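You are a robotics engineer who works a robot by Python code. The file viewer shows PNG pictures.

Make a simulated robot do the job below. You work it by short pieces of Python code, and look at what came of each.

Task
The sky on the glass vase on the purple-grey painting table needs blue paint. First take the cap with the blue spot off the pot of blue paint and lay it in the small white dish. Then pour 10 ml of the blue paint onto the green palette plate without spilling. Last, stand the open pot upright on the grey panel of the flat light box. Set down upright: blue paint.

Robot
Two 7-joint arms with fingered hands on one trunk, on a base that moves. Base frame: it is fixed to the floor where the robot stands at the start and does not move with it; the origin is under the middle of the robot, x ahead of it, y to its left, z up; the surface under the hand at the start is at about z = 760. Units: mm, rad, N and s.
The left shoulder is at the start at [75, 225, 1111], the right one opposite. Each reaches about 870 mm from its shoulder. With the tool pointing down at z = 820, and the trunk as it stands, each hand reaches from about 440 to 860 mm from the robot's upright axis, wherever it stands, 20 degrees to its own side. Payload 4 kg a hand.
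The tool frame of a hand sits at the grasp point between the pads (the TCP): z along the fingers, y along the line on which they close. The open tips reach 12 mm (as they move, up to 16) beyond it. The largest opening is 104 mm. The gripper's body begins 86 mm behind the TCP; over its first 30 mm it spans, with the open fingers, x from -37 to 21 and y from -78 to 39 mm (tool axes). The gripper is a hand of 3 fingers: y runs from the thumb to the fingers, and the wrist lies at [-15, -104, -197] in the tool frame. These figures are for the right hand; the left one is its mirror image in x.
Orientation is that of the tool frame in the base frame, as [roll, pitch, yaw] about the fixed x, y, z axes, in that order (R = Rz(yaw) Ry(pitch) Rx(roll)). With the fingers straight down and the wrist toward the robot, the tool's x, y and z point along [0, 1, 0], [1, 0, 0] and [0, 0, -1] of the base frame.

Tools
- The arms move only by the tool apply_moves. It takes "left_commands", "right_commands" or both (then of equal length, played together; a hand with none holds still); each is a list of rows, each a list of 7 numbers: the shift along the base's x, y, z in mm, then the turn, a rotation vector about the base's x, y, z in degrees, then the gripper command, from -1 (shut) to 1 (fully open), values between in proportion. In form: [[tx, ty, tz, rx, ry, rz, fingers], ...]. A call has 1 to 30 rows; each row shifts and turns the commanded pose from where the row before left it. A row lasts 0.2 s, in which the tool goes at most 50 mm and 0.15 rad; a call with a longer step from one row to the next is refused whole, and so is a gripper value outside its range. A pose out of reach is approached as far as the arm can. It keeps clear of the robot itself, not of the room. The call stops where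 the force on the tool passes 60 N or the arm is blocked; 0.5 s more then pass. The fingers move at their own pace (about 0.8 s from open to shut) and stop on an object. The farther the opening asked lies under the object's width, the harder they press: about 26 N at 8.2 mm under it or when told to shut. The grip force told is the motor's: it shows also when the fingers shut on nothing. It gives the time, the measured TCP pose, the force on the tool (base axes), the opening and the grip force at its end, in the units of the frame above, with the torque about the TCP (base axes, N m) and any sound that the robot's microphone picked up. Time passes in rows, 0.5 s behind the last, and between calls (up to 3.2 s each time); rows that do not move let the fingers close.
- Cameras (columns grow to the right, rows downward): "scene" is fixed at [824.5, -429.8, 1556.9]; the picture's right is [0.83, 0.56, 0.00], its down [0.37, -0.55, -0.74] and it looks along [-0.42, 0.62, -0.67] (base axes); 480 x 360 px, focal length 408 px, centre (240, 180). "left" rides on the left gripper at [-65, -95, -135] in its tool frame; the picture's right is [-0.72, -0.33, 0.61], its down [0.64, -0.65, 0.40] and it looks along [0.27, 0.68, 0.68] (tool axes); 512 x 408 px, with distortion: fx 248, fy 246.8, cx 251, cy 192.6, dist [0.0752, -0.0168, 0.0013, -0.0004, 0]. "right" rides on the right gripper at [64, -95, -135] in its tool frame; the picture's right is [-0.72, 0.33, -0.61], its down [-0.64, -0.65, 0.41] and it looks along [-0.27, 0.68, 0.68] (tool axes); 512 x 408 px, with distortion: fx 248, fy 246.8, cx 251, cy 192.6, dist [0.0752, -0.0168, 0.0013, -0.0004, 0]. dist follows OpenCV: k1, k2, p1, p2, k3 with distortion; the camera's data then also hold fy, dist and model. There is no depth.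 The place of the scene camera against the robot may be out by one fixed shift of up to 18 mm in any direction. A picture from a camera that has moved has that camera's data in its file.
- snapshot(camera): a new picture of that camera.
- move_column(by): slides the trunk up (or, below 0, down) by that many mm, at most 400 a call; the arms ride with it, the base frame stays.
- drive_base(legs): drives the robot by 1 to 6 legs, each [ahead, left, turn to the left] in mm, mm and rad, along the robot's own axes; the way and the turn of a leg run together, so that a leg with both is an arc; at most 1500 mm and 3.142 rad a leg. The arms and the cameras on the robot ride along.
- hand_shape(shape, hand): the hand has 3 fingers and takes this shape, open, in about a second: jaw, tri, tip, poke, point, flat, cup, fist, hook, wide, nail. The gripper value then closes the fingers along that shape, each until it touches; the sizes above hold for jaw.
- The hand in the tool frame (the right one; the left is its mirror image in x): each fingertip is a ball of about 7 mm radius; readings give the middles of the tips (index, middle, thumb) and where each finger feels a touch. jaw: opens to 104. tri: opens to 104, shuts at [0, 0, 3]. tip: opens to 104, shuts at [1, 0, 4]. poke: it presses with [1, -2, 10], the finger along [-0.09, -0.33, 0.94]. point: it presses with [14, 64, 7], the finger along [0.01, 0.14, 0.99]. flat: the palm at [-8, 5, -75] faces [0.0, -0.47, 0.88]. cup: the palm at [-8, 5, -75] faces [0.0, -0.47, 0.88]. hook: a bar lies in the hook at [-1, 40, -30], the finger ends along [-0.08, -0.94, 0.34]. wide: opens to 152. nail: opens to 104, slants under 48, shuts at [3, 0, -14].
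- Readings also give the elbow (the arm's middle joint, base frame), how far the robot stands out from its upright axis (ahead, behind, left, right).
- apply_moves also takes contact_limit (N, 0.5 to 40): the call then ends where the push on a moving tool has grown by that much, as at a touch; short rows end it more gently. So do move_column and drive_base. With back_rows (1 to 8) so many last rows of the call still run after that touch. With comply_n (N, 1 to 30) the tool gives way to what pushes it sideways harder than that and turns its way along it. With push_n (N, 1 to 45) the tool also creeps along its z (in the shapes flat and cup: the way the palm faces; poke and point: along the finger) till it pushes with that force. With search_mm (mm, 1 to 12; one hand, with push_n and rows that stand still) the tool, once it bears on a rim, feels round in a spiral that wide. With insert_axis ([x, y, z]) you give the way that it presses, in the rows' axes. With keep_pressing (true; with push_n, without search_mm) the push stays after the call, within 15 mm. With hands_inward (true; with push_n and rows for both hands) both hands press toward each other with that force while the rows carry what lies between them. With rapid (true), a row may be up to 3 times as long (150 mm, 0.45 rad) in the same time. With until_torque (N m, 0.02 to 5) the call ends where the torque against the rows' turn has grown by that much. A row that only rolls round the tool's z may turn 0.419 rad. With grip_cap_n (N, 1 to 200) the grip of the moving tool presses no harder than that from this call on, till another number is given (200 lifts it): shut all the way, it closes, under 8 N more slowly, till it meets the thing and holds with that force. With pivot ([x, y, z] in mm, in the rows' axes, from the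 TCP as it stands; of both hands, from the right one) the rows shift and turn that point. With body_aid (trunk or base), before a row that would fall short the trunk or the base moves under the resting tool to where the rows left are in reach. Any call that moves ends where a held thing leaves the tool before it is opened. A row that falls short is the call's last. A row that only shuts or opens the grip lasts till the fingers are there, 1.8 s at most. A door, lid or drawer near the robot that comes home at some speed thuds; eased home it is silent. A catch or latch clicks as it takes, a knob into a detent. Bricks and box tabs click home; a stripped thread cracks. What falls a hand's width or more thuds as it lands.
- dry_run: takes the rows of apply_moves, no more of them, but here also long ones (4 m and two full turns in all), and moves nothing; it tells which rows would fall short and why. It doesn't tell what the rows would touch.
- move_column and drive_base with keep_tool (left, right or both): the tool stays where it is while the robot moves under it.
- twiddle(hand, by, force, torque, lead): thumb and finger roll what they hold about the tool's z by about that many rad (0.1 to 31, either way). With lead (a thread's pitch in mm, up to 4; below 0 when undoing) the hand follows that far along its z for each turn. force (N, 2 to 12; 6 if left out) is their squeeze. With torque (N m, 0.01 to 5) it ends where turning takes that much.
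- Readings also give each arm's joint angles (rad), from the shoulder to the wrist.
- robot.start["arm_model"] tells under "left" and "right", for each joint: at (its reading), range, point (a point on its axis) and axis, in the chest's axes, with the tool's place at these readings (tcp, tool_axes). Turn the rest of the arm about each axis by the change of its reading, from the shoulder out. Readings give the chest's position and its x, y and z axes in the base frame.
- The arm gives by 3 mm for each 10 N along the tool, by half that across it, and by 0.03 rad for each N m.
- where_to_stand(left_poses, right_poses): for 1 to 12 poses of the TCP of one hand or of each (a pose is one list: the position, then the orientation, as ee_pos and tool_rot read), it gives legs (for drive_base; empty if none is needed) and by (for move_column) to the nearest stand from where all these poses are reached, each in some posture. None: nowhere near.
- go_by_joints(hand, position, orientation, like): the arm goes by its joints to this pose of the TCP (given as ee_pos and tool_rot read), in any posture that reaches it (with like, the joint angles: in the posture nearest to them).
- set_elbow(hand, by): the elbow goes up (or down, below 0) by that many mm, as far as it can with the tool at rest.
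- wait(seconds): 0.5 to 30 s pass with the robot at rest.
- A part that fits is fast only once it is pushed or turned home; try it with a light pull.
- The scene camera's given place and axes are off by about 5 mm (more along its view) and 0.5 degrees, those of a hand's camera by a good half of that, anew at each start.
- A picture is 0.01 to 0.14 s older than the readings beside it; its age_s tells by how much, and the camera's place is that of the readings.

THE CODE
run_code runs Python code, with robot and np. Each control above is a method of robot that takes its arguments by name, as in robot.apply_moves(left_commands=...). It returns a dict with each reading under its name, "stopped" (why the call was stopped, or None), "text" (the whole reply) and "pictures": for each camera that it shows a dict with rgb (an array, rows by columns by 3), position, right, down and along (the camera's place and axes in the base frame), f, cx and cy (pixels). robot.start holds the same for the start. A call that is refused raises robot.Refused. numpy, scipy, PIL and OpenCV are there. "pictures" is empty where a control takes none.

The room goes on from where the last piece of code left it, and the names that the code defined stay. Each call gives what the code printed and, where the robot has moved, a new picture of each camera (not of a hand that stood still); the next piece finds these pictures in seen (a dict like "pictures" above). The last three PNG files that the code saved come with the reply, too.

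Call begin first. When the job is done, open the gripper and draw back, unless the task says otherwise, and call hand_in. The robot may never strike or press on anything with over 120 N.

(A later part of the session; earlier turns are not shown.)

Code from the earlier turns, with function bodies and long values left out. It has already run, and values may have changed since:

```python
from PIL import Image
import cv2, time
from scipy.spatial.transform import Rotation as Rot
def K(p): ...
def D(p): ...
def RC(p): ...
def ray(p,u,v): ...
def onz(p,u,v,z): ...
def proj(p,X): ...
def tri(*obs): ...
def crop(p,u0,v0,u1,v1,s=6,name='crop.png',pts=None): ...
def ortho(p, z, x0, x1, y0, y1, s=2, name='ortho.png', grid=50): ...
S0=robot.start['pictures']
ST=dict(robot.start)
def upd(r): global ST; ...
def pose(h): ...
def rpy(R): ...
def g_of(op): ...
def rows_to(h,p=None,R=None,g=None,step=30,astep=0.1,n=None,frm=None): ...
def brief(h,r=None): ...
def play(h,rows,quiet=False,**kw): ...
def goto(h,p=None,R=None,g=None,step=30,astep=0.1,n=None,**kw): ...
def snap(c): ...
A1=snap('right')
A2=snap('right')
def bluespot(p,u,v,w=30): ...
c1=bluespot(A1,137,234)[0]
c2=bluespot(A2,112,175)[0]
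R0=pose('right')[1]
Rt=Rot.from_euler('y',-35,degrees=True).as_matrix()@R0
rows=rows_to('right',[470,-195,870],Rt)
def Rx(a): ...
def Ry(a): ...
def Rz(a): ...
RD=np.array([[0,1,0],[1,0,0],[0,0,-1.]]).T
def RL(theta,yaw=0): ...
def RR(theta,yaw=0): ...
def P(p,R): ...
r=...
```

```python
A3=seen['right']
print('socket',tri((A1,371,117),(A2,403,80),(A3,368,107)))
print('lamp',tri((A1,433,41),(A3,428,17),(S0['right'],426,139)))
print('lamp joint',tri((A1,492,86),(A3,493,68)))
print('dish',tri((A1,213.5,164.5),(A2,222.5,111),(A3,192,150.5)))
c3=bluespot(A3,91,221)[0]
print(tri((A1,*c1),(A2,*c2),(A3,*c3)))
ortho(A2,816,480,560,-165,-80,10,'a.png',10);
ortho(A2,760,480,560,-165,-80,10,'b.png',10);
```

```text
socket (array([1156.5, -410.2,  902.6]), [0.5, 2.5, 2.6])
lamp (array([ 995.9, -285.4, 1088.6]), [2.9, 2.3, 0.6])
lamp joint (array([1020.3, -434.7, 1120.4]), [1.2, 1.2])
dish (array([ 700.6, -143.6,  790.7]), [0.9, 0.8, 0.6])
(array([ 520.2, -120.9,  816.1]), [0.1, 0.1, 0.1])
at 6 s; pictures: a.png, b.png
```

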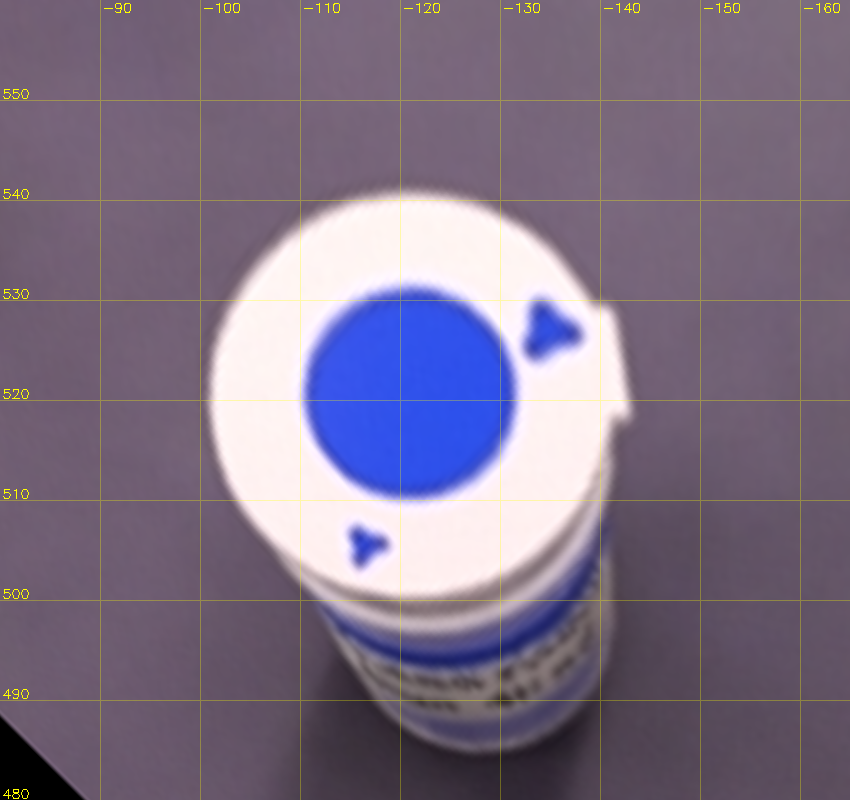

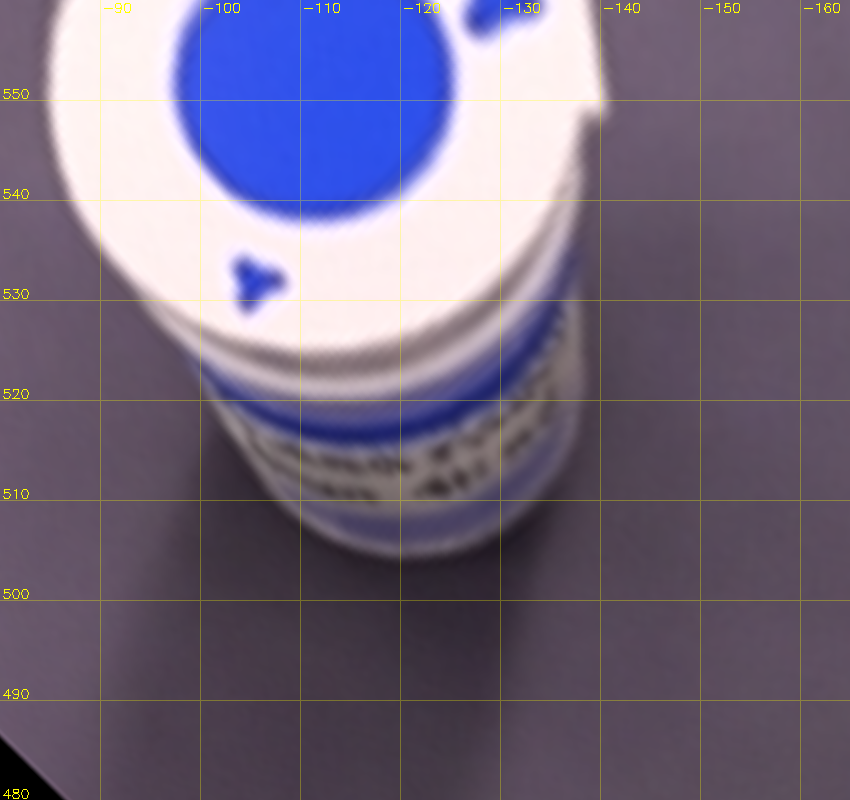

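```python
r=upd(robot.drive_base(legs=[[0,-110,0]])); print(r['text'])
rows=rows_to('left',[510,20,950],RL(25))
print(robot.dry_run(left_commands=rows)['text'])
```

```text
t: 7.9
left_ee_pos: [477.4, 256.7, 1019.6]
left_tool_rot: [3.141, -0.012, 1.568]
left_contact_force: [0.0, -0.7, 0.1]
left_ft_torque: [0.03, 0.02, 0.02]
left_opening: 103.9
left_gripper_force: 0.1
left_shape: jaw
left_fingertips: [[-6.6, 58.5, 3.5], [11.1, 59.6, 4.8], [-0.8, -58.9, 2.3]]
left_joint angles: [0.257, 1.164, 0.346, 2.149, 1.178, -1.716, 0.464]
left_elbow: [154.7, 405.0, 1006.1]
right_ee_pos: [517.6, -340.0, 946.4]
right_tool_rot: [-3.138, -0.009, 1.567]
right_contact_force: [-0.4, -0.3, -0.3]
right_ft_torque: [0.06, -0.01, 0.02]
right_opening: 103.5
right_gripper_force: 0.0
right_shape: jaw
right_fingertips: [[6.4, 58.0, 3.1], [-10.8, 60.1, 4.2], [0.2, -58.9, 1.7]]
right_joint angles: [1.176, 1.426, -1.054, 2.272, -2.065, 1.269, -1.923]
right_elbow: [240.3, -617.0, 1160.0]
trunk travel left (down, up): [-525.0, 415.0]
robot x, y, heading: [-0.2, -115.2, -0.001]
stands out: [594.0, 308.0, 586.0, 581.0]
chest position: [2.9, -127.9, 1108.5]
chest axes: [[1.0, -0.0021, -0.0021], [0.0022, 0.9999, 0.0114], [0.0021, -0.0114, 0.9999]]
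every row is in reach
left fingertips at the last pose, as now bent (base frame): [[566.0, 25.0, 952.0], [567.0, 31.0, 936.0], [449.0, 28.0, 947.0]]
at 8 s; pictures: scene, right, left
```

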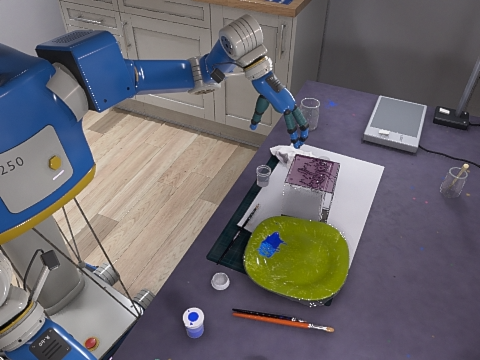

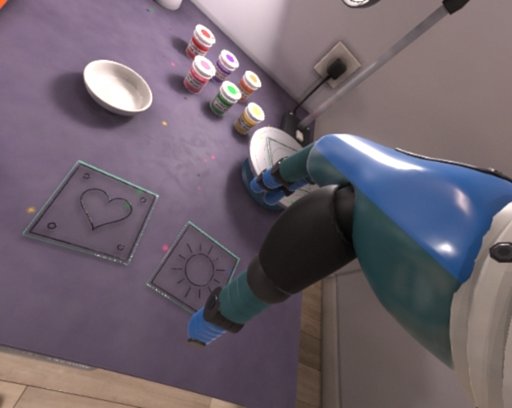

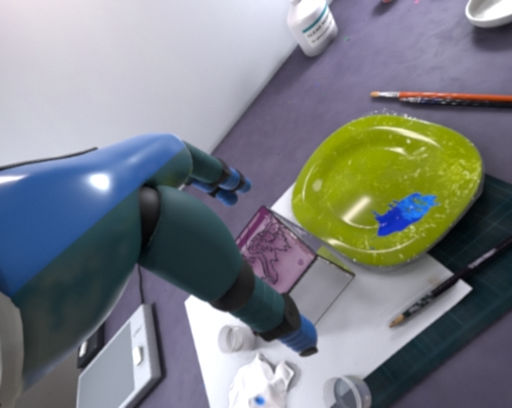

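```python
L0=seen['left']
r=upd(robot.wait(seconds=2)); brief('left'); print(ST['chest position'])
L0=snap('left')
r=goto('left',[510,-20,930],RL(25))
r=upd(robot.move_column(by=-60)); print(r['text'])
L1=snap('left')
crop(L1,0,0,512,408,3,'a.png');
```

```text
left t 9.9 pos [476.6, 267.7, 1015.1] rot [-3.141, 0.005, 1.569] F [-0.8, -0.6, -0.4] T [0.0, 0.03, 0.01] open 103.9 gf 0.1 stop None
[1.9, -114.9, 1109.2]
left t 13.4 pos [508.7, -21.2, 931.6] rot [3.137, 1.126, 1.567] F [-0.8, -0.2, 0.5] T [0.0, 0.04, 0.01] open 103.9 gf 0.1 stop None
t: 14.7
left_ee_pos: [508.5, -21.0, 871.6]
left_tool_rot: [3.136, 1.121, 1.565]
left_contact_force: [-0.2, 0.2, 0.0]
left_ft_torque: [0.01, -0.02, -0.01]
left_opening: 103.9
left_gripper_force: 0.1
left_shape: jaw
left_fingertips: [[-6.6, 58.5, 3.5], [11.1, 59.6, 4.8], [-0.8, -58.9, 2.3]]
left_joint angles: [0.129, 0.398, 0.021, 2.178, 1.098, -1.157, 0.815]
left_elbow: [145.6, 230.0, 763.2]
right_ee_pos: [518.1, -332.9, 889.2]
right_tool_rot: [-3.14, 0.001, 1.57]
right_contact_force: [0.8, -0.5, -0.7]
right_ft_torque: [-0.02, 0.02, 0.0]
right_opening: 103.5
right_gripper_force: 0.1
right_shape: jaw
right_fingertips: [[6.4, 58.0, 3.1], [-10.8, 60.1, 4.2], [0.2, -58.9, 1.7]]
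right_joint angles: [1.169, 1.435, -1.056, 2.272, -2.068, 1.257, -1.927]
right_elbow: [239.1, -618.1, 1102.1]
trunk travel left (down, up): [-465.0, 475.0]
robot x, y, heading: [-0.1, -115.7, -0.001]
stands out: [594.0, 306.0, 415.0, 571.0]
chest position: [2.5, -116.0, 1051.7]
chest axes: [[1.0, -0.0021, -0.0017], [0.0021, 1.0, 0.0004], [0.0017, -0.0004, 1.0]]
at 15 s; pictures: scene, right, left, a.png
```

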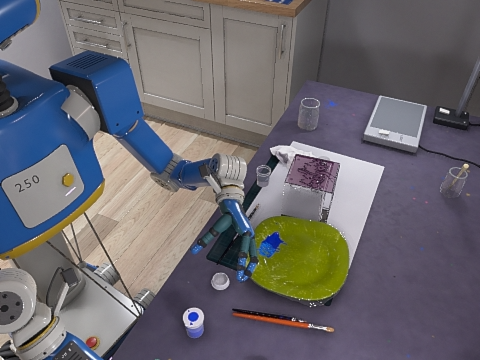

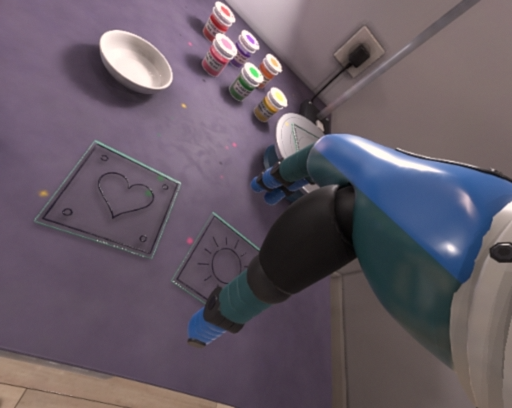

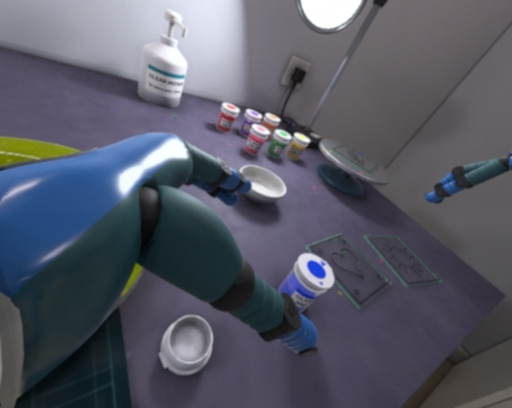

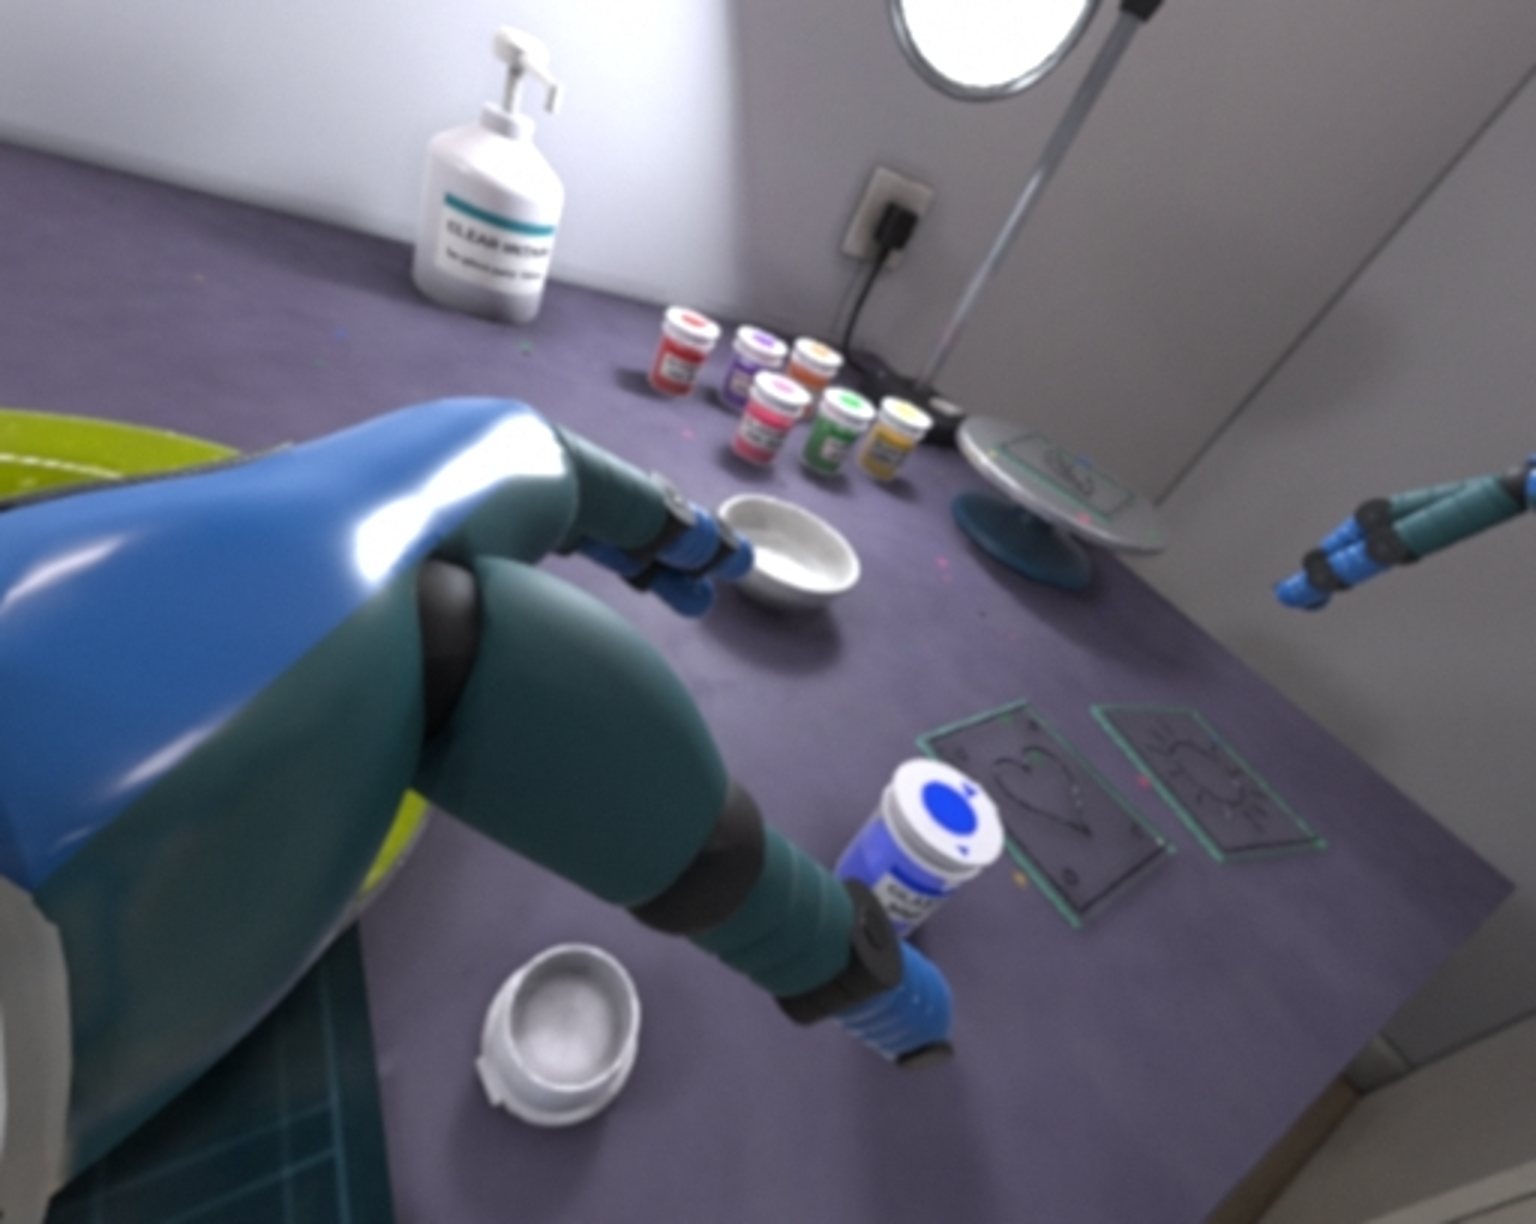

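```python
AM=robot.start['arm_model']
def fk(h,q=None):
    m=AM[h]; q=np.array(ST[h+'_joint angles'] if q is None else q); T=np.eye(4); pts=[]
    for i in range(7):
        p=np.array(m['point'][i]); a=np.array(m['axis'][i]); a=a/np.linalg.norm(a)
        pts.append((T@np.r_[p,1])[:3])
        Ri=Rot.from_rotvec(a*(q[i]-m['at'][i])).as_matrix(); Ti=np.eye(4); Ti[:3,:3]=Ri; Ti[:3,3]=p-Ri@p; T=T@Ti
    pts.append((T@np.r_[m['tcp'],1])[:3])
    C=np.array(ST['chest axes']).T; c=np.array(ST['chest position'])
    return np.array(pts)@C.T+c
print(fk('left'))
r=upd(robot.set_elbow(hand='left',by=150)); brief('left'); print(ST['left_elbow'],ST['left_joint angles'])
print(fk('left'))
cl=bluespot(L1,316,269)[0]
print(cl, onz(L1,*cl,816), tri((A1,*c1),(A2,*c2),(A3,*c3),(L1,*cl)))
```

```text
[[  70.2   37.3 1052.8]
 [  73.1  107.2 1053.2]
 [  85.5  144.3  965.5]
 [ 144.2  230.3  764.9]
 [ 240.1  215.2  809.1]
 [ 401.2  163.4  945.9]
 [ 434.4  123.8  927.1]
 [ 506.   -20.9  874.6]]
left t 16.2 pos [507.1, -20.1, 872.7] rot [3.138, 1.125, 1.569] F [0.5, 1.8, 0.4] T [0.01, -0.01, 0.0] open 103.9 gf 0.0 stop None
[167.6, 380.8, 910.6] [0.284, 1.098, -0.438, 2.189, 1.204, -0.499, 1.21]
[[  70.2   36.8 1051. ]
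 [  76.2  106.5 1051.9]
 [  95.2  191.2 1010.9]
 [ 168.   380.6  911.4]
 [ 257.3  322.3  913.9]
 [ 401.6  162.5  945.8]
 [ 434.7  122.9  926.9]
 [ 506.3  -21.8  874.4]]
[316.3 268.9] [ 516.1 -121.9  816. ] (array([ 518.5, -121.1,  817.4]), [1.2, 0.8, 1.0, 2.9])
at 16 s; pictures: scene
```

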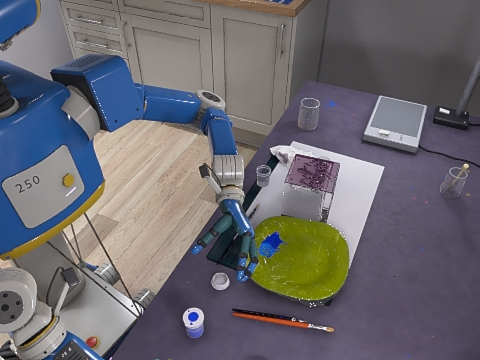

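```python
TH=22
G=np.array([518,-121,787.]); RG=RL(TH)
goto('left',G-RG[:,2]*55,RG,step=20)
print(fk('left'))
L2=snap('left')
crop(L2,200,130,380,310,6,'a.png');
cl2=bluespot(L2,*proj(L2,[517,-121,816])[0])[0]
print(cl2,onz(L2,*cl2,816),tri((L1,*cl),(L2,*cl2)))
```

```text
left t 17.7 pos [521.2, -70.9, 804.0] rot [-3.138, 1.182, 1.571] F [0.1, -0.6, 0.6] T [0.02, 0.02, -0.01] open 103.9 gf 0.1 stop None
[[  70.3   36.5 1051. ]
 [  76.3  106.2 1051.9]
 [  99.1  178.5  992.9]
 [ 178.7  334.1  849.8]
 [ 266.7  274.1  842.8]
 [ 414.4  116.3  867.9]
 [ 447.3   75.5  851.4]
 [ 518.2  -72.5  807.8]]
[318.7 236.7] [ 517.2 -120.9  816. ] (array([ 515.9, -120.1,  817. ]), [0.7, 0.7])
at 18 s; pictures: scene, left, a.png
```

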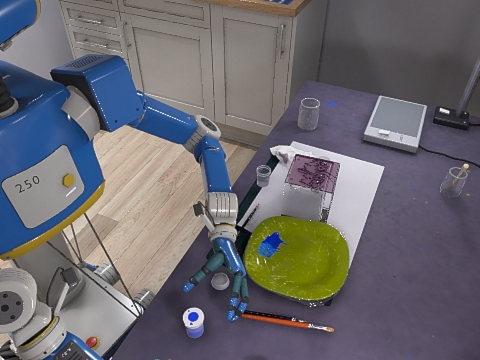

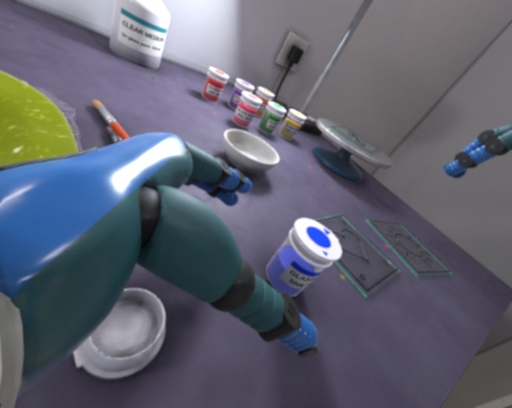

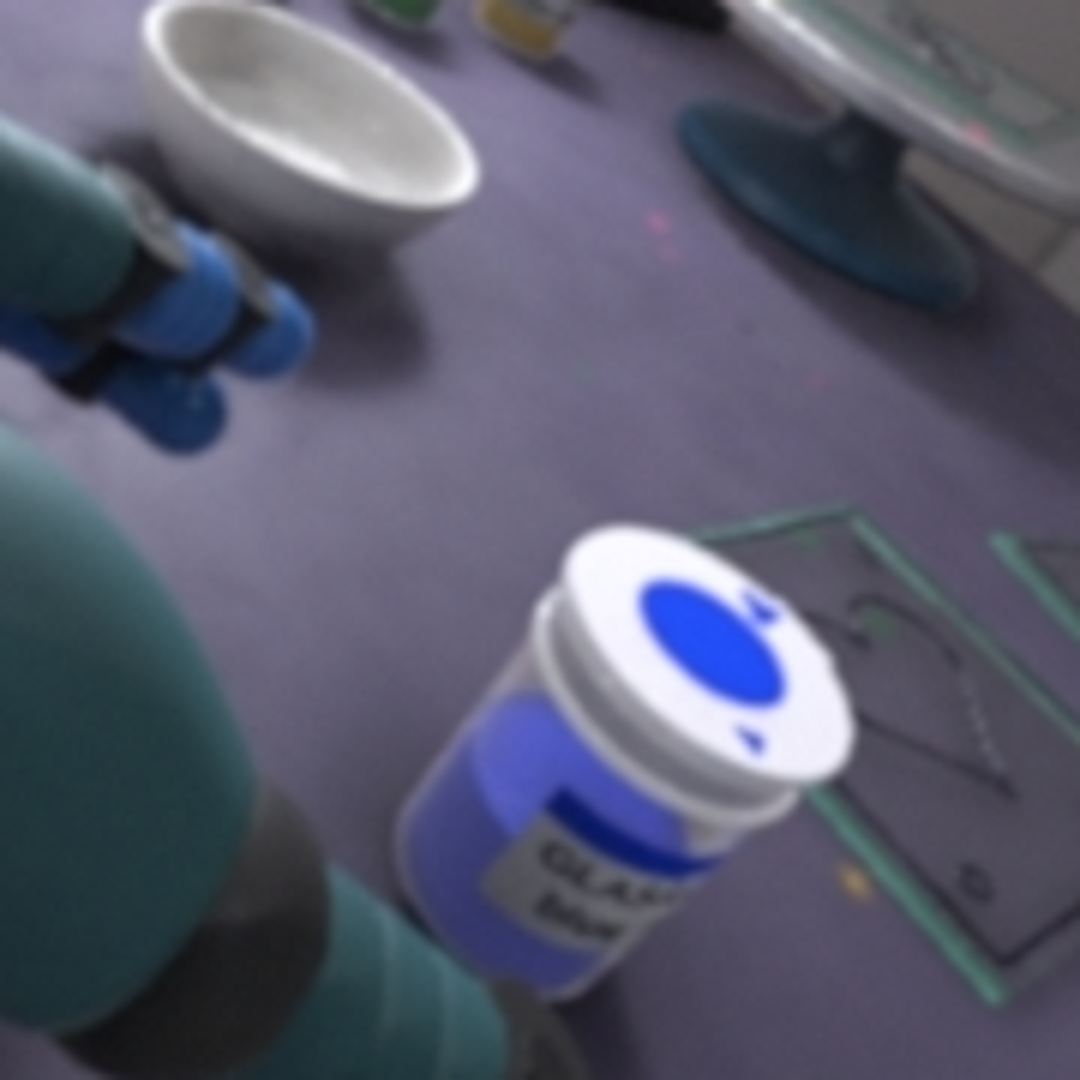

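```python
def sample(p,Pw):
    sh=Pw.shape[:-1]; c=(Pw.reshape(-1,3)-np.array(p['position']))@RC(p); x=c[:,0]/c[:,2]; y=c[:,1]/c[:,2]; r2=x*x+y*y; k=D(p)
    rad=1+k[0]*r2+k[1]*r2*r2
    xd=x*rad+2*k[2]*x*y+k[3]*(r2+2*x*x); yd=y*rad+k[2]*(r2+2*y*y)+2*k[3]*x*y
    u=p['f']*xd+p['cx']; v=p.get('fy',p['f'])*yd+p['cy']; u[(c[:,2]<1)|(r2>3.5)]=-10
    return cv2.remap(p['rgb'],u.reshape(sh).astype('f4'),v.reshape(sh).astype('f4'),cv2.INTER_CUBIC)
def sideview(p,c,up=(0,0,1),w=35,lo=-65,hi=15,s=11,name=None,rings=(),grid=10):
    c=np.array(c,float); up=np.array(up,float); d=c-np.array(p['position']); d-=up*(d@up); d/=np.linalg.norm(d); e=np.cross(d,up)
    A,B=np.meshgrid(np.arange(-w,w,1/s),np.arange(hi,lo,-1/s))
    a=sample(p,c+A[...,None]*e+B[...,None]*up); b=a.copy()
    if grid:
        for g in range(-200,200,grid):
            cv2.line(b,(0,int((hi-g)*s)),(a.shape[1],int((hi-g)*s)),(255,255,0),1); cv2.line(b,(int((g+w)*s),0),(int((g+w)*s),a.shape[0]),(255,255,0),1)
            for im in (a,b): cv2.putText(im,str(g),(2,int((hi-g)*s)-2),0,.45,(255,255,0),1); cv2.putText(im,str(g),(int((g+w)*s)+2,12),0,.45,(255,255,0),1)
        a=cv2.addWeighted(a,.75,b,.25,0)
    o=np.array(p['position'])
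    for (h,r,col) in rings:
        for t in np.linspace(0,2*np.pi,72,endpoint=False):
            X=c+up*h+r*(np.cos(t)*e+np.sin(t)*d); k=((c-o)@d)/((X-o)@d); Y=o+k*(X-o)-c
            cv2.circle(a,(int((Y@e+w)*s),int((hi-Y@up)*s)),1,col,-1)
    if name: Image.fromarray(a).save(name)
    return a
ct=onz(L2,*cl2,816)
a=sideview(L2,ct,lo=-70)
b=sideview(L2,ct,lo=-70,rings=[(0,20.2,(255,0,0)),(-4,20.2,(255,128,0)),(-10,19,(0,255,0)),(-26,16,(255,0,255)),(-56,17,(0,255,255))],grid=0)
Image.fromarray(np.hstack([a,b])).save('a.png')
r=upd(robot.wait(seconds=1)); brief('left')
```

```text
left t 18.7 pos [521.2, -70.4, 804.2] rot [-3.138, 1.182, 1.571] F [-0.7, 0.3, -0.1] T [-0.03, 0.01, 0.0] open 103.9 gf 0.1 stop None
at 19 s; pictures: scene, a.png
```

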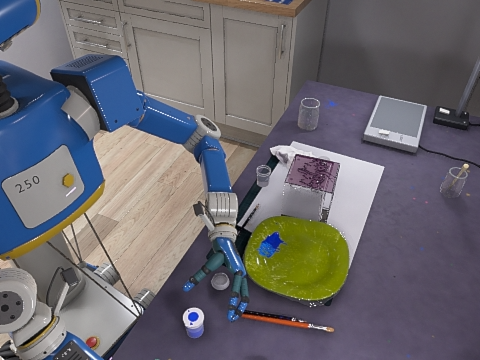

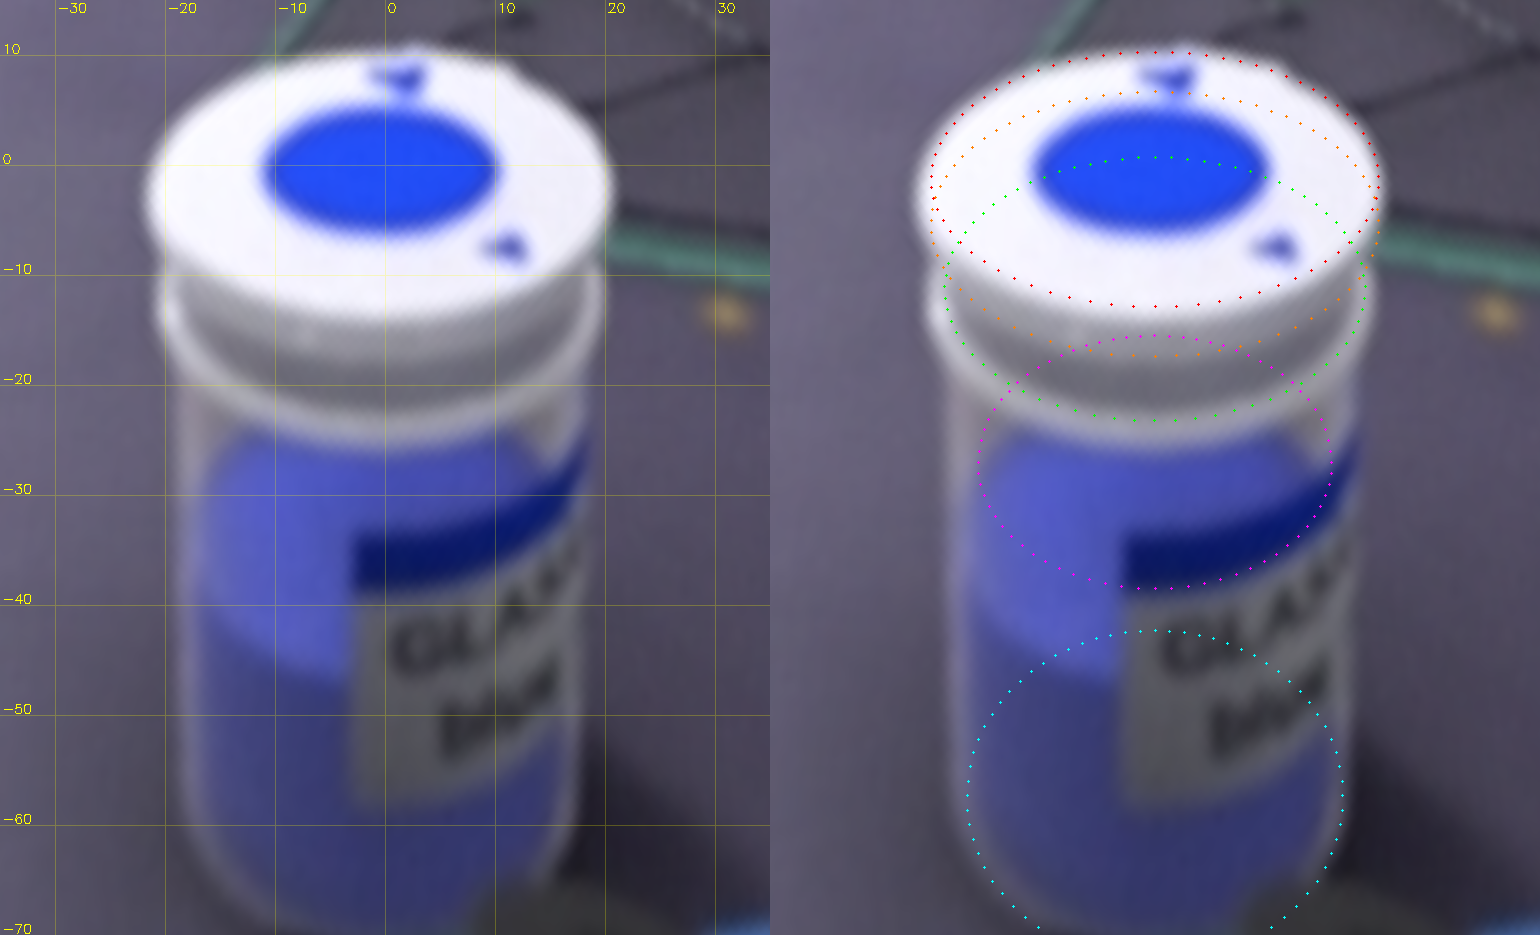

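```python
print(r['text'])
def servo(h,p,R=None,g=None,tol=0.8,it=3,**kw):
    for i in range(it):
        goto(h,p,R,g,quiet=True,**kw)
        if ST['stopped']: break
        p1,R1=pose(h)
        ea=0 if R is None else np.linalg.norm(Rot.from_matrix(R@R1.T).as_rotvec())
        if np.linalg.norm(p1-np.array(p))<tol and ea<0.006: break
    brief(h)
G=np.array([518,-121,786.]); 
servo('left',G-RG[:,2]*40,RG,g=g_of(75),step=10)
goto('left',G+[0,0,1],RG,step=6,contact_limit=4)
print(ST['left_fingertips']); print(fk('left'))
L3=snap('left')
crop(L3,170,100,370,300,5,'a.png');
```

```text
t: 18.7
left_ee_pos: [521.2, -70.4, 804.2]
left_tool_rot: [-3.138, 1.182, 1.571]
left_contact_force: [-0.7, 0.3, -0.1]
left_mean force: [-0.11, 0.14, 0.25]
left_ft_torque: [-0.03, 0.01, 0.0]
left_opening: 103.9
left_gripper_force: 0.1
left_shape: jaw
left_fingertips: [[-6.6, 58.5, 3.5], [11.1, 59.6, 4.8], [-0.8, -58.9, 2.3]]
left_joint angles: [0.283, 0.866, -0.579, 2.044, 1.049, -0.429, 1.154]
left_elbow: [176.0, 336.0, 848.3]
right_ee_pos: [517.0, -333.5, 888.4]
right_tool_rot: [-3.14, 0.001, 1.57]
right_contact_force: [0.1, 0.0, -0.3]
right_mean force: [0.08, -0.26, -0.14]
right_ft_torque: [-0.02, 0.02, -0.01]
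right_opening: 103.5
right_gripper_force: 0.1
right_shape: jaw
right_fingertips: [[6.4, 58.0, 3.1], [-10.8, 60.1, 4.2], [0.2, -58.9, 1.7]]
right_joint angles: [1.173, 1.435, -1.054, 2.274, -2.065, 1.258, -1.927]
right_elbow: [239.5, -616.3, 1099.1]
trunk travel left (down, up): [-465.0, 475.0]
robot x, y, heading: [-1.6, -116.1, -0.001]
stands out: [596.0, 306.0, 533.0, 570.0]
chest position: [2.5, -116.7, 1049.9]
chest axes: [[1.0, -0.0021, -0.0021], [0.0021, 1.0, 0.0002], [0.0021, -0.0002, 1.0]]
left t 21.4 pos [519.5, -83.5, 799.0] rot [-3.136, 1.189, 1.574] F [0.5, 0.3, -0.3] T [-0.03, 0.01, 0.02] open 76.4 gf 0.0 stop None
left t 23.5 pos [517.5, -122.2, 788.3] rot [3.125, 1.185, 1.563] F [-0.3, 0.0, 0.1] T [-0.01, -0.01, 0.0] open 76.4 gf 0.1 stop None
[[-6.4, 43.7, 4.0], [10.4, 43.4, 4.3], [-0.5, -44.4, 2.9]]
[[  70.2   36.3 1051. ]
 [  76.   106.  1051.9]
 [ 100.1  164.6  979.7]
 [ 181.8  285.8  807.5]
 [ 267.4  222.   806.4]
 [ 411.5   65.1  850.9]
 [ 444.9   24.6  834.5]
 [ 517.4 -122.6  790.9]]
at 24 s; pictures: scene, left, a.png
```

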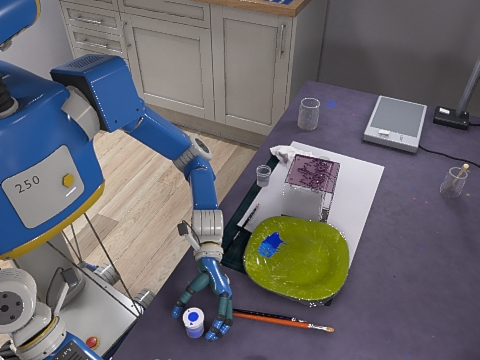

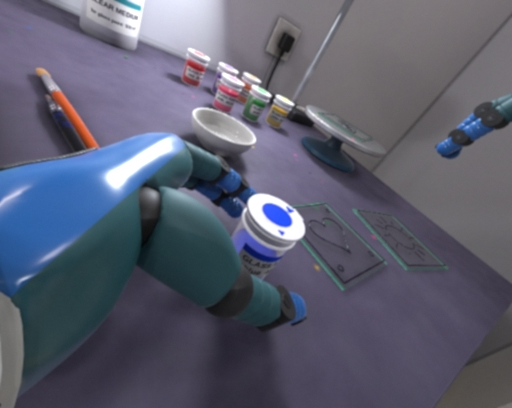

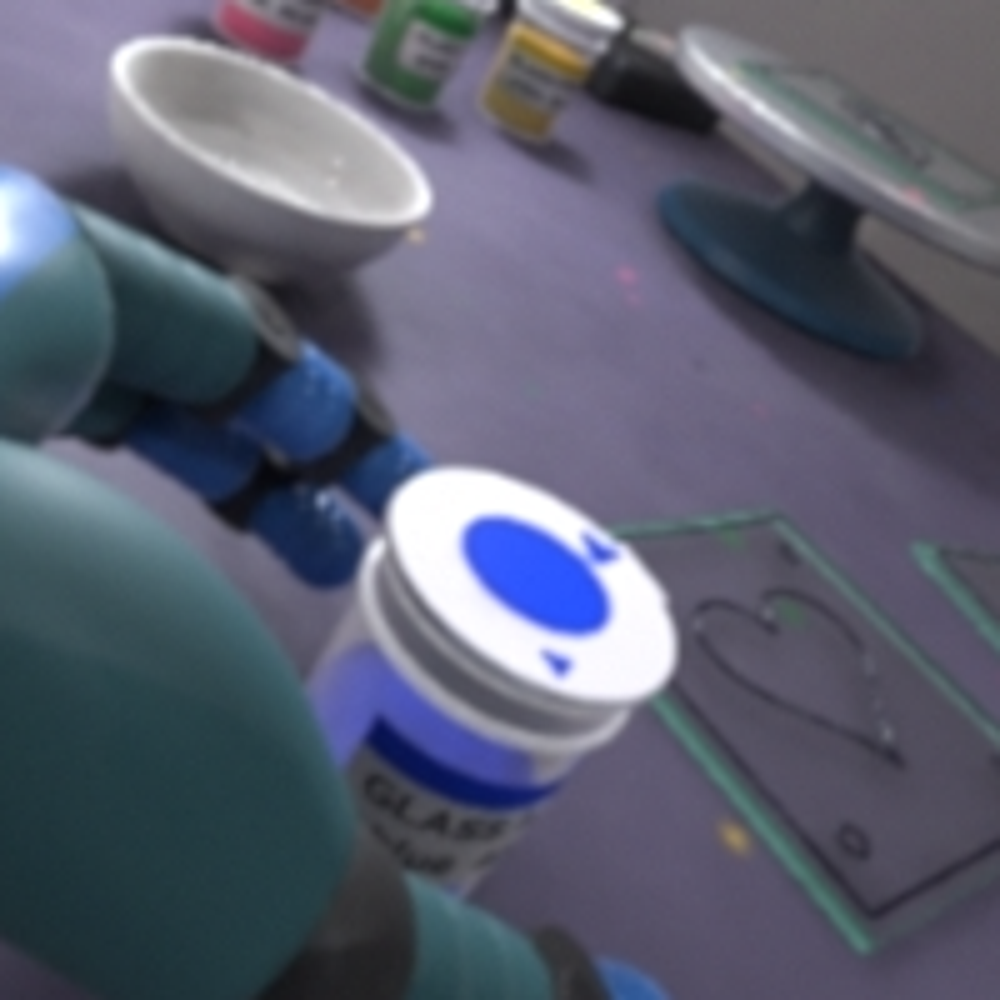

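```python
cl3=bluespot(L3,277,215)[0]
print(onz(L3,*cl3,816),tri((L1,*cl),(L2,*cl2),(L3,*cl3)))
r=upd(robot.set_elbow(hand='left',by=80)); brief('left'); print(ST['left_elbow'],ST['left_joint angles'])
servo('left',[517.5,-120,786],RG,step=5)
L4=snap('left'); cl4=bluespot(L4,277,213)[0]; print(onz(L4,*cl4,816))
```

```text
[ 514.1 -119.5  816. ] (array([ 517.7, -123.2,  814. ]), [0.8, 1.1, 1.0])
left t 24.8 pos [517.3, -122.5, 788.5] rot [3.124, 1.184, 1.559] F [0.3, 0.8, -0.2] T [-0.02, -0.01, 0.0] open 76.4 gf 0.0 stop None
[236.8, 336.1, 885.6] [0.541, 0.927, -0.962, 2.028, 0.302, -0.304, 2.014]
left t 26.6 pos [516.3, -119.7, 784.5] rot [3.129, 1.181, 1.558] F [0.0, 0.0, 0.6] T [-0.02, -0.01, 0.01] open 76.4 gf 0.1 stop None
[ 515.4 -119.3  816. ]
at 27 s; pictures: scene, left
```

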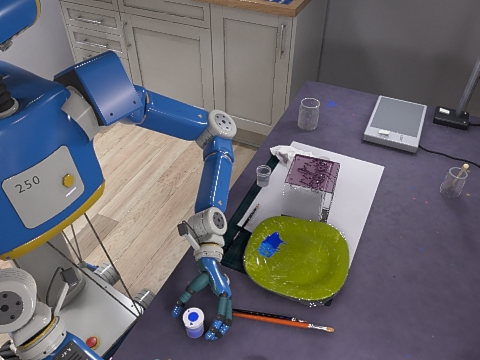

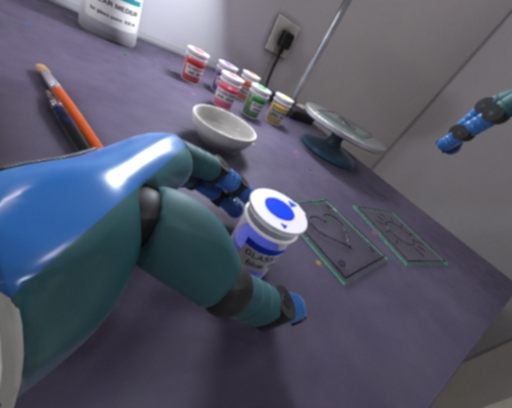

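```python
goto('right',[540,-225,870],RD)
B1=snap('right')
cb=bluespot(B1,*proj(B1,[518,-121,816])[0])[0]; print(onz(B1,*cb,816))
def tips(h):
    p,R=pose(h); return np.array(ST[h+'_fingertips'])@R.T+p
print(tips('left'))
crop(B1,0,80,220,300,5,'a.png',pts=proj(B1,tips('left')));
```

```text
right t 27.9 pos [541.1, -220.8, 869.5] rot [-3.138, 0.003, 1.568] F [-0.3, 0.1, 0.1] T [-0.02, -0.01, -0.02] open 103.5 gf 0.2 stop None
[ 519.4 -121.   816. ]
[[ 559.9 -126.4  789.8]
 [ 559.7 -120.3  774.2]
 [ 471.8 -122.8  784.3]]
at 28 s; pictures: scene, right, a.png
```

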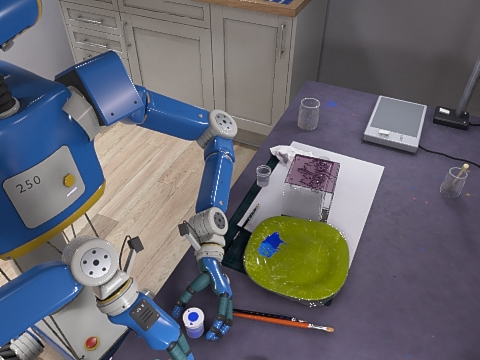

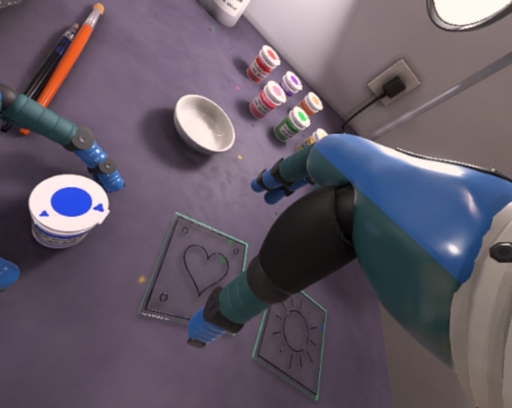

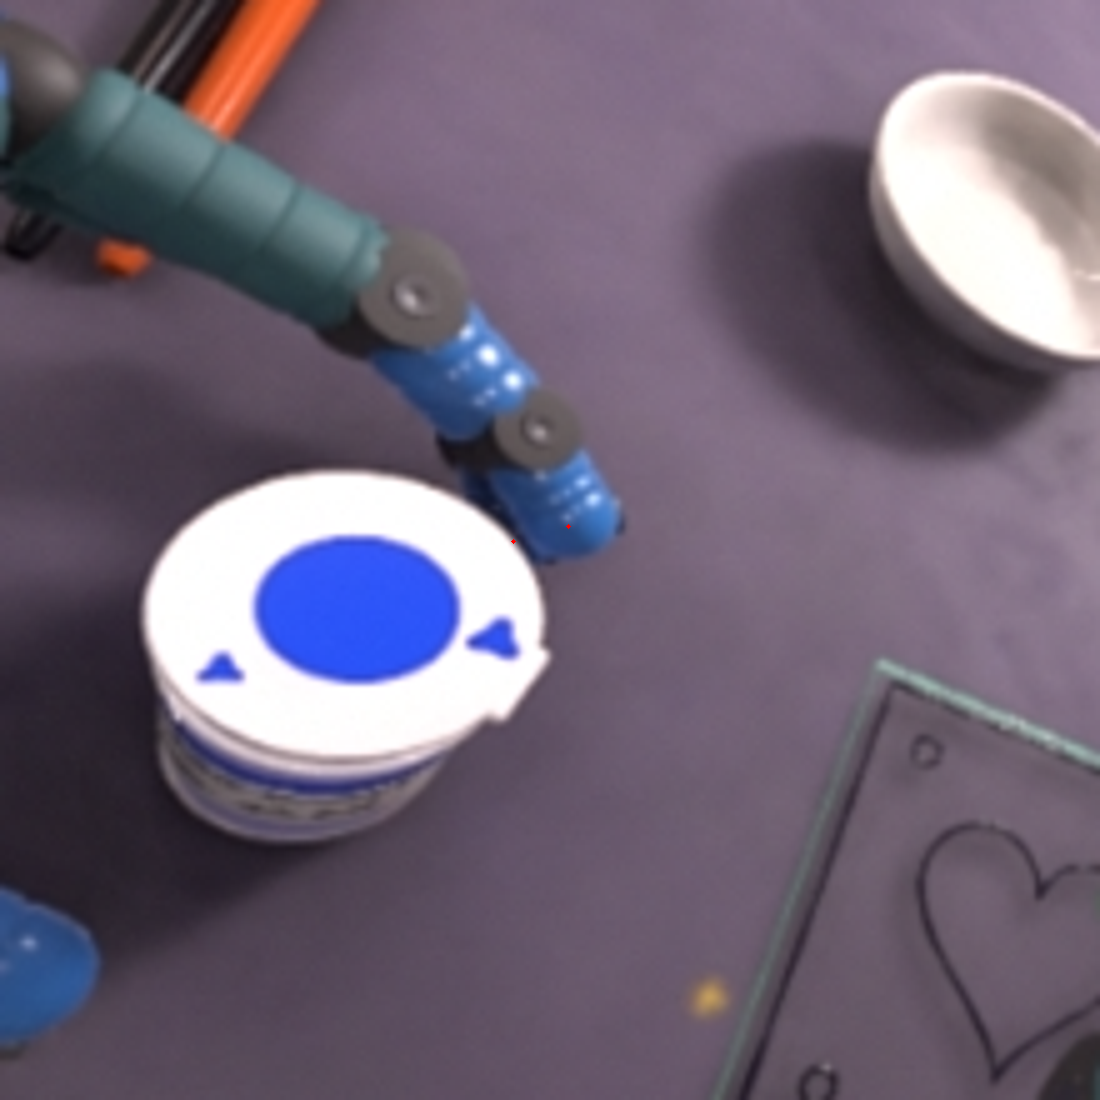

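```python
def grip(h,g,n=1,**kw): return play(h,[[0,0,0,0,0,0,g]]*n,**kw)
grip('left',g_of(48))
r=grip('left',-1,n=2,grip_cap_n=6)
print(r['text'])
L5=snap('left'); B2=snap('right')
print(onz(B2,*bluespot(B2,*cb)[0],816), onz(L5,*bluespot(L5,*cl4)[0],816))
crop(B2,0,80,220,300,4,'a.png',pts=proj(B2,tips('left')));
crop(L5,170,100,370,300,4,'b.png');
```

```text
left t 29.2 pos [515.9, -120.5, 785.4] rot [3.129, 1.181, 1.556] F [-1.1, 0.0, 0.6] T [-0.01, 0.03, -0.01] open 47.0 gf 0.0 stop None
left t 30.5 pos [515.9, -120.5, 785.3] rot [3.129, 1.181, 1.556] F [-0.3, -0.4, 0.9] T [0.02, -0.01, 0.0] open 31.7 gf 6.2 stop None
t: 30.5
left_ee_pos: [515.9, -120.5, 785.3]
left_tool_rot: [3.129, 1.181, 1.556]
left_contact_force: [-0.3, -0.4, 0.9]
left_mean force: [-0.08, 0.02, -0.04]
left_ft_torque: [0.02, -0.01, 0.0]
left_opening: 31.7
left_gripper_force: 6.2
left_shape: jaw
left_fingertips: [[-5.7, 22.2, 3.6], [11.0, 25.2, 4.9], [-0.7, -23.9, 3.1]]
left_touch: [[-6.3, 16.4, 3.4], [11.4, 18.5, 3.7], [0.0, -17.7, 2.8]]
left_joint angles: [0.541, 0.934, -0.97, 2.023, 0.311, -0.29, 2.002]
left_elbow: [237.4, 337.1, 888.0]
right_ee_pos: [542.2, -220.8, 869.5]
right_tool_rot: [-3.14, 0.001, 1.57]
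right_contact_force: [-0.3, 0.1, 0.7]
right_mean force: [0.17, -0.04, -0.24]
right_ft_torque: [0.03, -0.02, 0.02]
right_opening: 103.5
right_gripper_force: 0.1
right_shape: jaw
right_fingertips: [[6.4, 58.0, 3.1], [-10.8, 60.1, 4.2], [0.2, -58.9, 1.7]]
right_joint angles: [1.276, 1.038, -1.134, 2.142, -2.199, 1.459, -1.756]
right_elbow: [338.2, -541.9, 1063.2]
left joints allow a turn about the tool's z of: [6.283, -3.142]
trunk travel left (down, up): [-465.0, 475.0]
robot x, y, heading: [-1.6, -116.1, -0.001]
stands out: [618.0, 306.0, 526.0, 489.0]
chest position: [2.0, -116.5, 1048.8]
chest axes: [[1.0, -0.0021, -0.0025], [0.0021, 1.0, -0.0002], [0.0025, 0.0002, 1.0]]
[ 516.7 -121.6  816. ] [ 512.5 -119.   816. ]
at 31 s; pictures: scene, left, a.png, b.png
```

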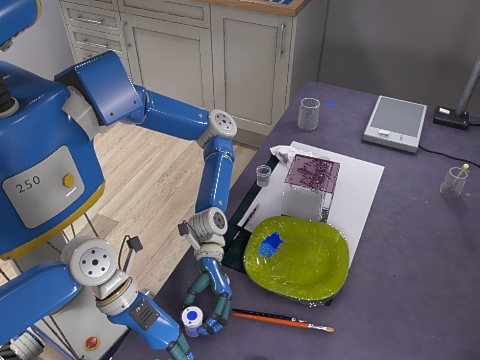

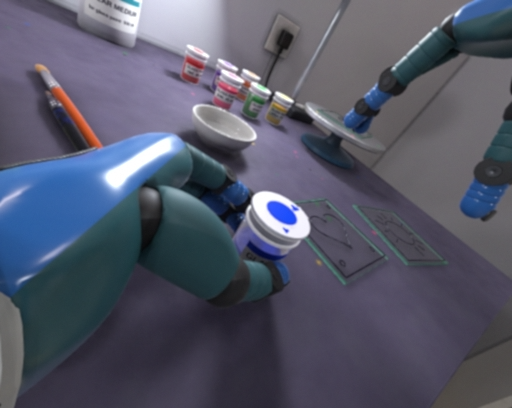

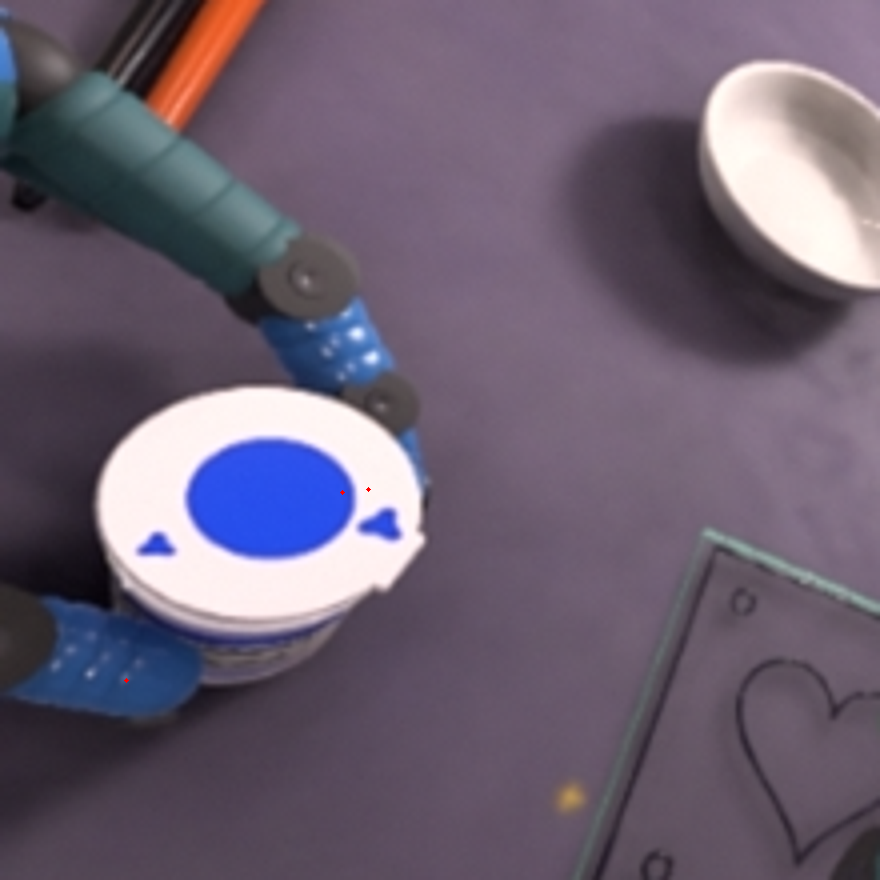

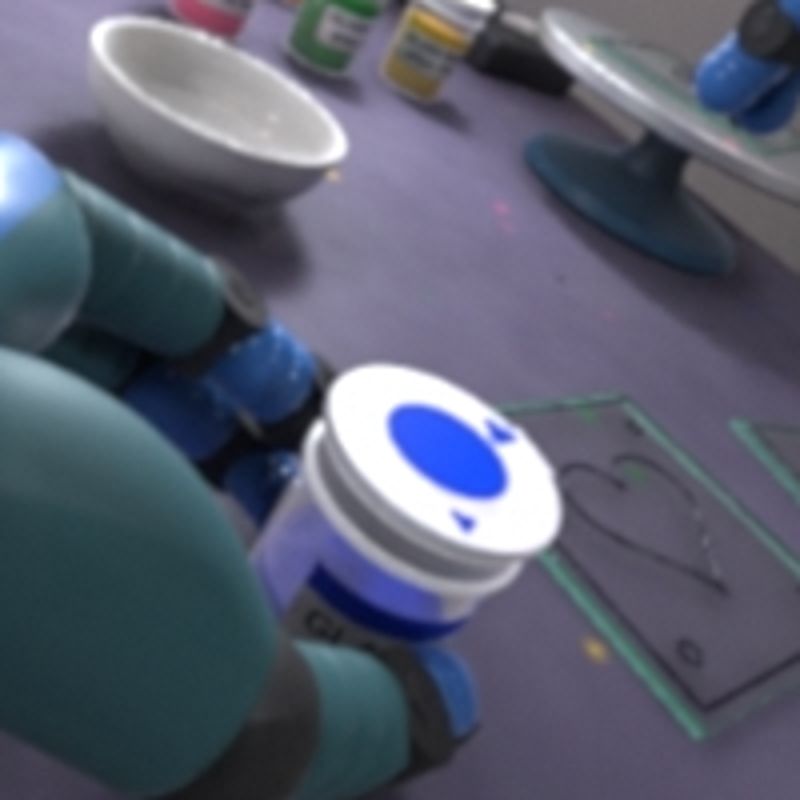

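```python
r=grip('left',-1,n=2,grip_cap_n=22)
print(ST['left_fingertips'],ST.get('left_touch'))
L6=snap('left'); B3=snap('right')
CT=onz(B3,*bluespot(B3,*cb)[0],816); print(CT, onz(L6,*bluespot(L6,*cl4)[0],816))
print('DIP',tri((B2,95,181),(L5,249.5,194)),'PIP',tri((B2,76.5,149.5),(L5,229.5,172.5)))
for yaw,th in [(0,90),(10,90),(20,90),(0,82),(-10,90)]:
    R=RR(th,yaw); rows=rows_to('right',CT+[0,0,60],R,g=g_of(60))+rows_to('right',CT+[0,0,0],R,g=g_of(60),frm=(CT+[0,0,60],R),step=10)
    print(yaw,th,robot.dry_run(right_commands=rows)['text'])
```

```text
left t 31.3 pos [515.9, -120.5, 785.5] rot [3.129, 1.181, 1.556] F [0.8, -0.8, 0.5] T [0.0, -0.03, 0.02] open 28.4 gf 21.6 stop None
[[-5.6, 20.9, 3.6], [11.2, 22.0, 3.1], [-0.4, -22.6, 2.8]] [[-5.5, 16.0, 4.0], [11.2, 17.7, 2.7], [-0.2, -17.5, 1.4]]
[ 517.  -120.6  816. ] [ 512.8 -118.3  816. ]
DIP (array([ 548.9, -117.8,  799.1]), [0.1, 0.1]) PIP (array([553.8, -96.3, 812.1]), [0.5, 0.5])
0 90 every row is in reach
right fingertips at the last pose, as now bent (base frame): [[574.0, -117.0, 814.0], [574.0, -134.0, 813.0], [456.0, -122.0, 814.0]]
10 90 every row is in reach
right fingertips at the last pose, as now bent (base frame): [[572.0, -107.0, 814.0], [576.0, -123.0, 813.0], [457.0, -133.0, 814.0]]
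20 90 every row is in reach
right fingertips at the last pose, as now bent (base frame): [[568.0, -97.0, 814.0], [575.0, -113.0, 813.0], [460.0, -143.0, 814.0]]
0 82 every row is in reach
right fingertips at the last pose, as now bent (base frame): [[574.0, -116.0, 814.0], [574.0, -133.0, 811.0], [456.0, -122.0, 815.0]]
-10 90 every row is in reach
right fingertips at the last pose, as now bent (base frame): [[574.0, -127.0, 814.0], [572.0, -144.0, 813.0], [457.0, -112.0, 814.0]]
at 31 s; pictures: scene, left
```

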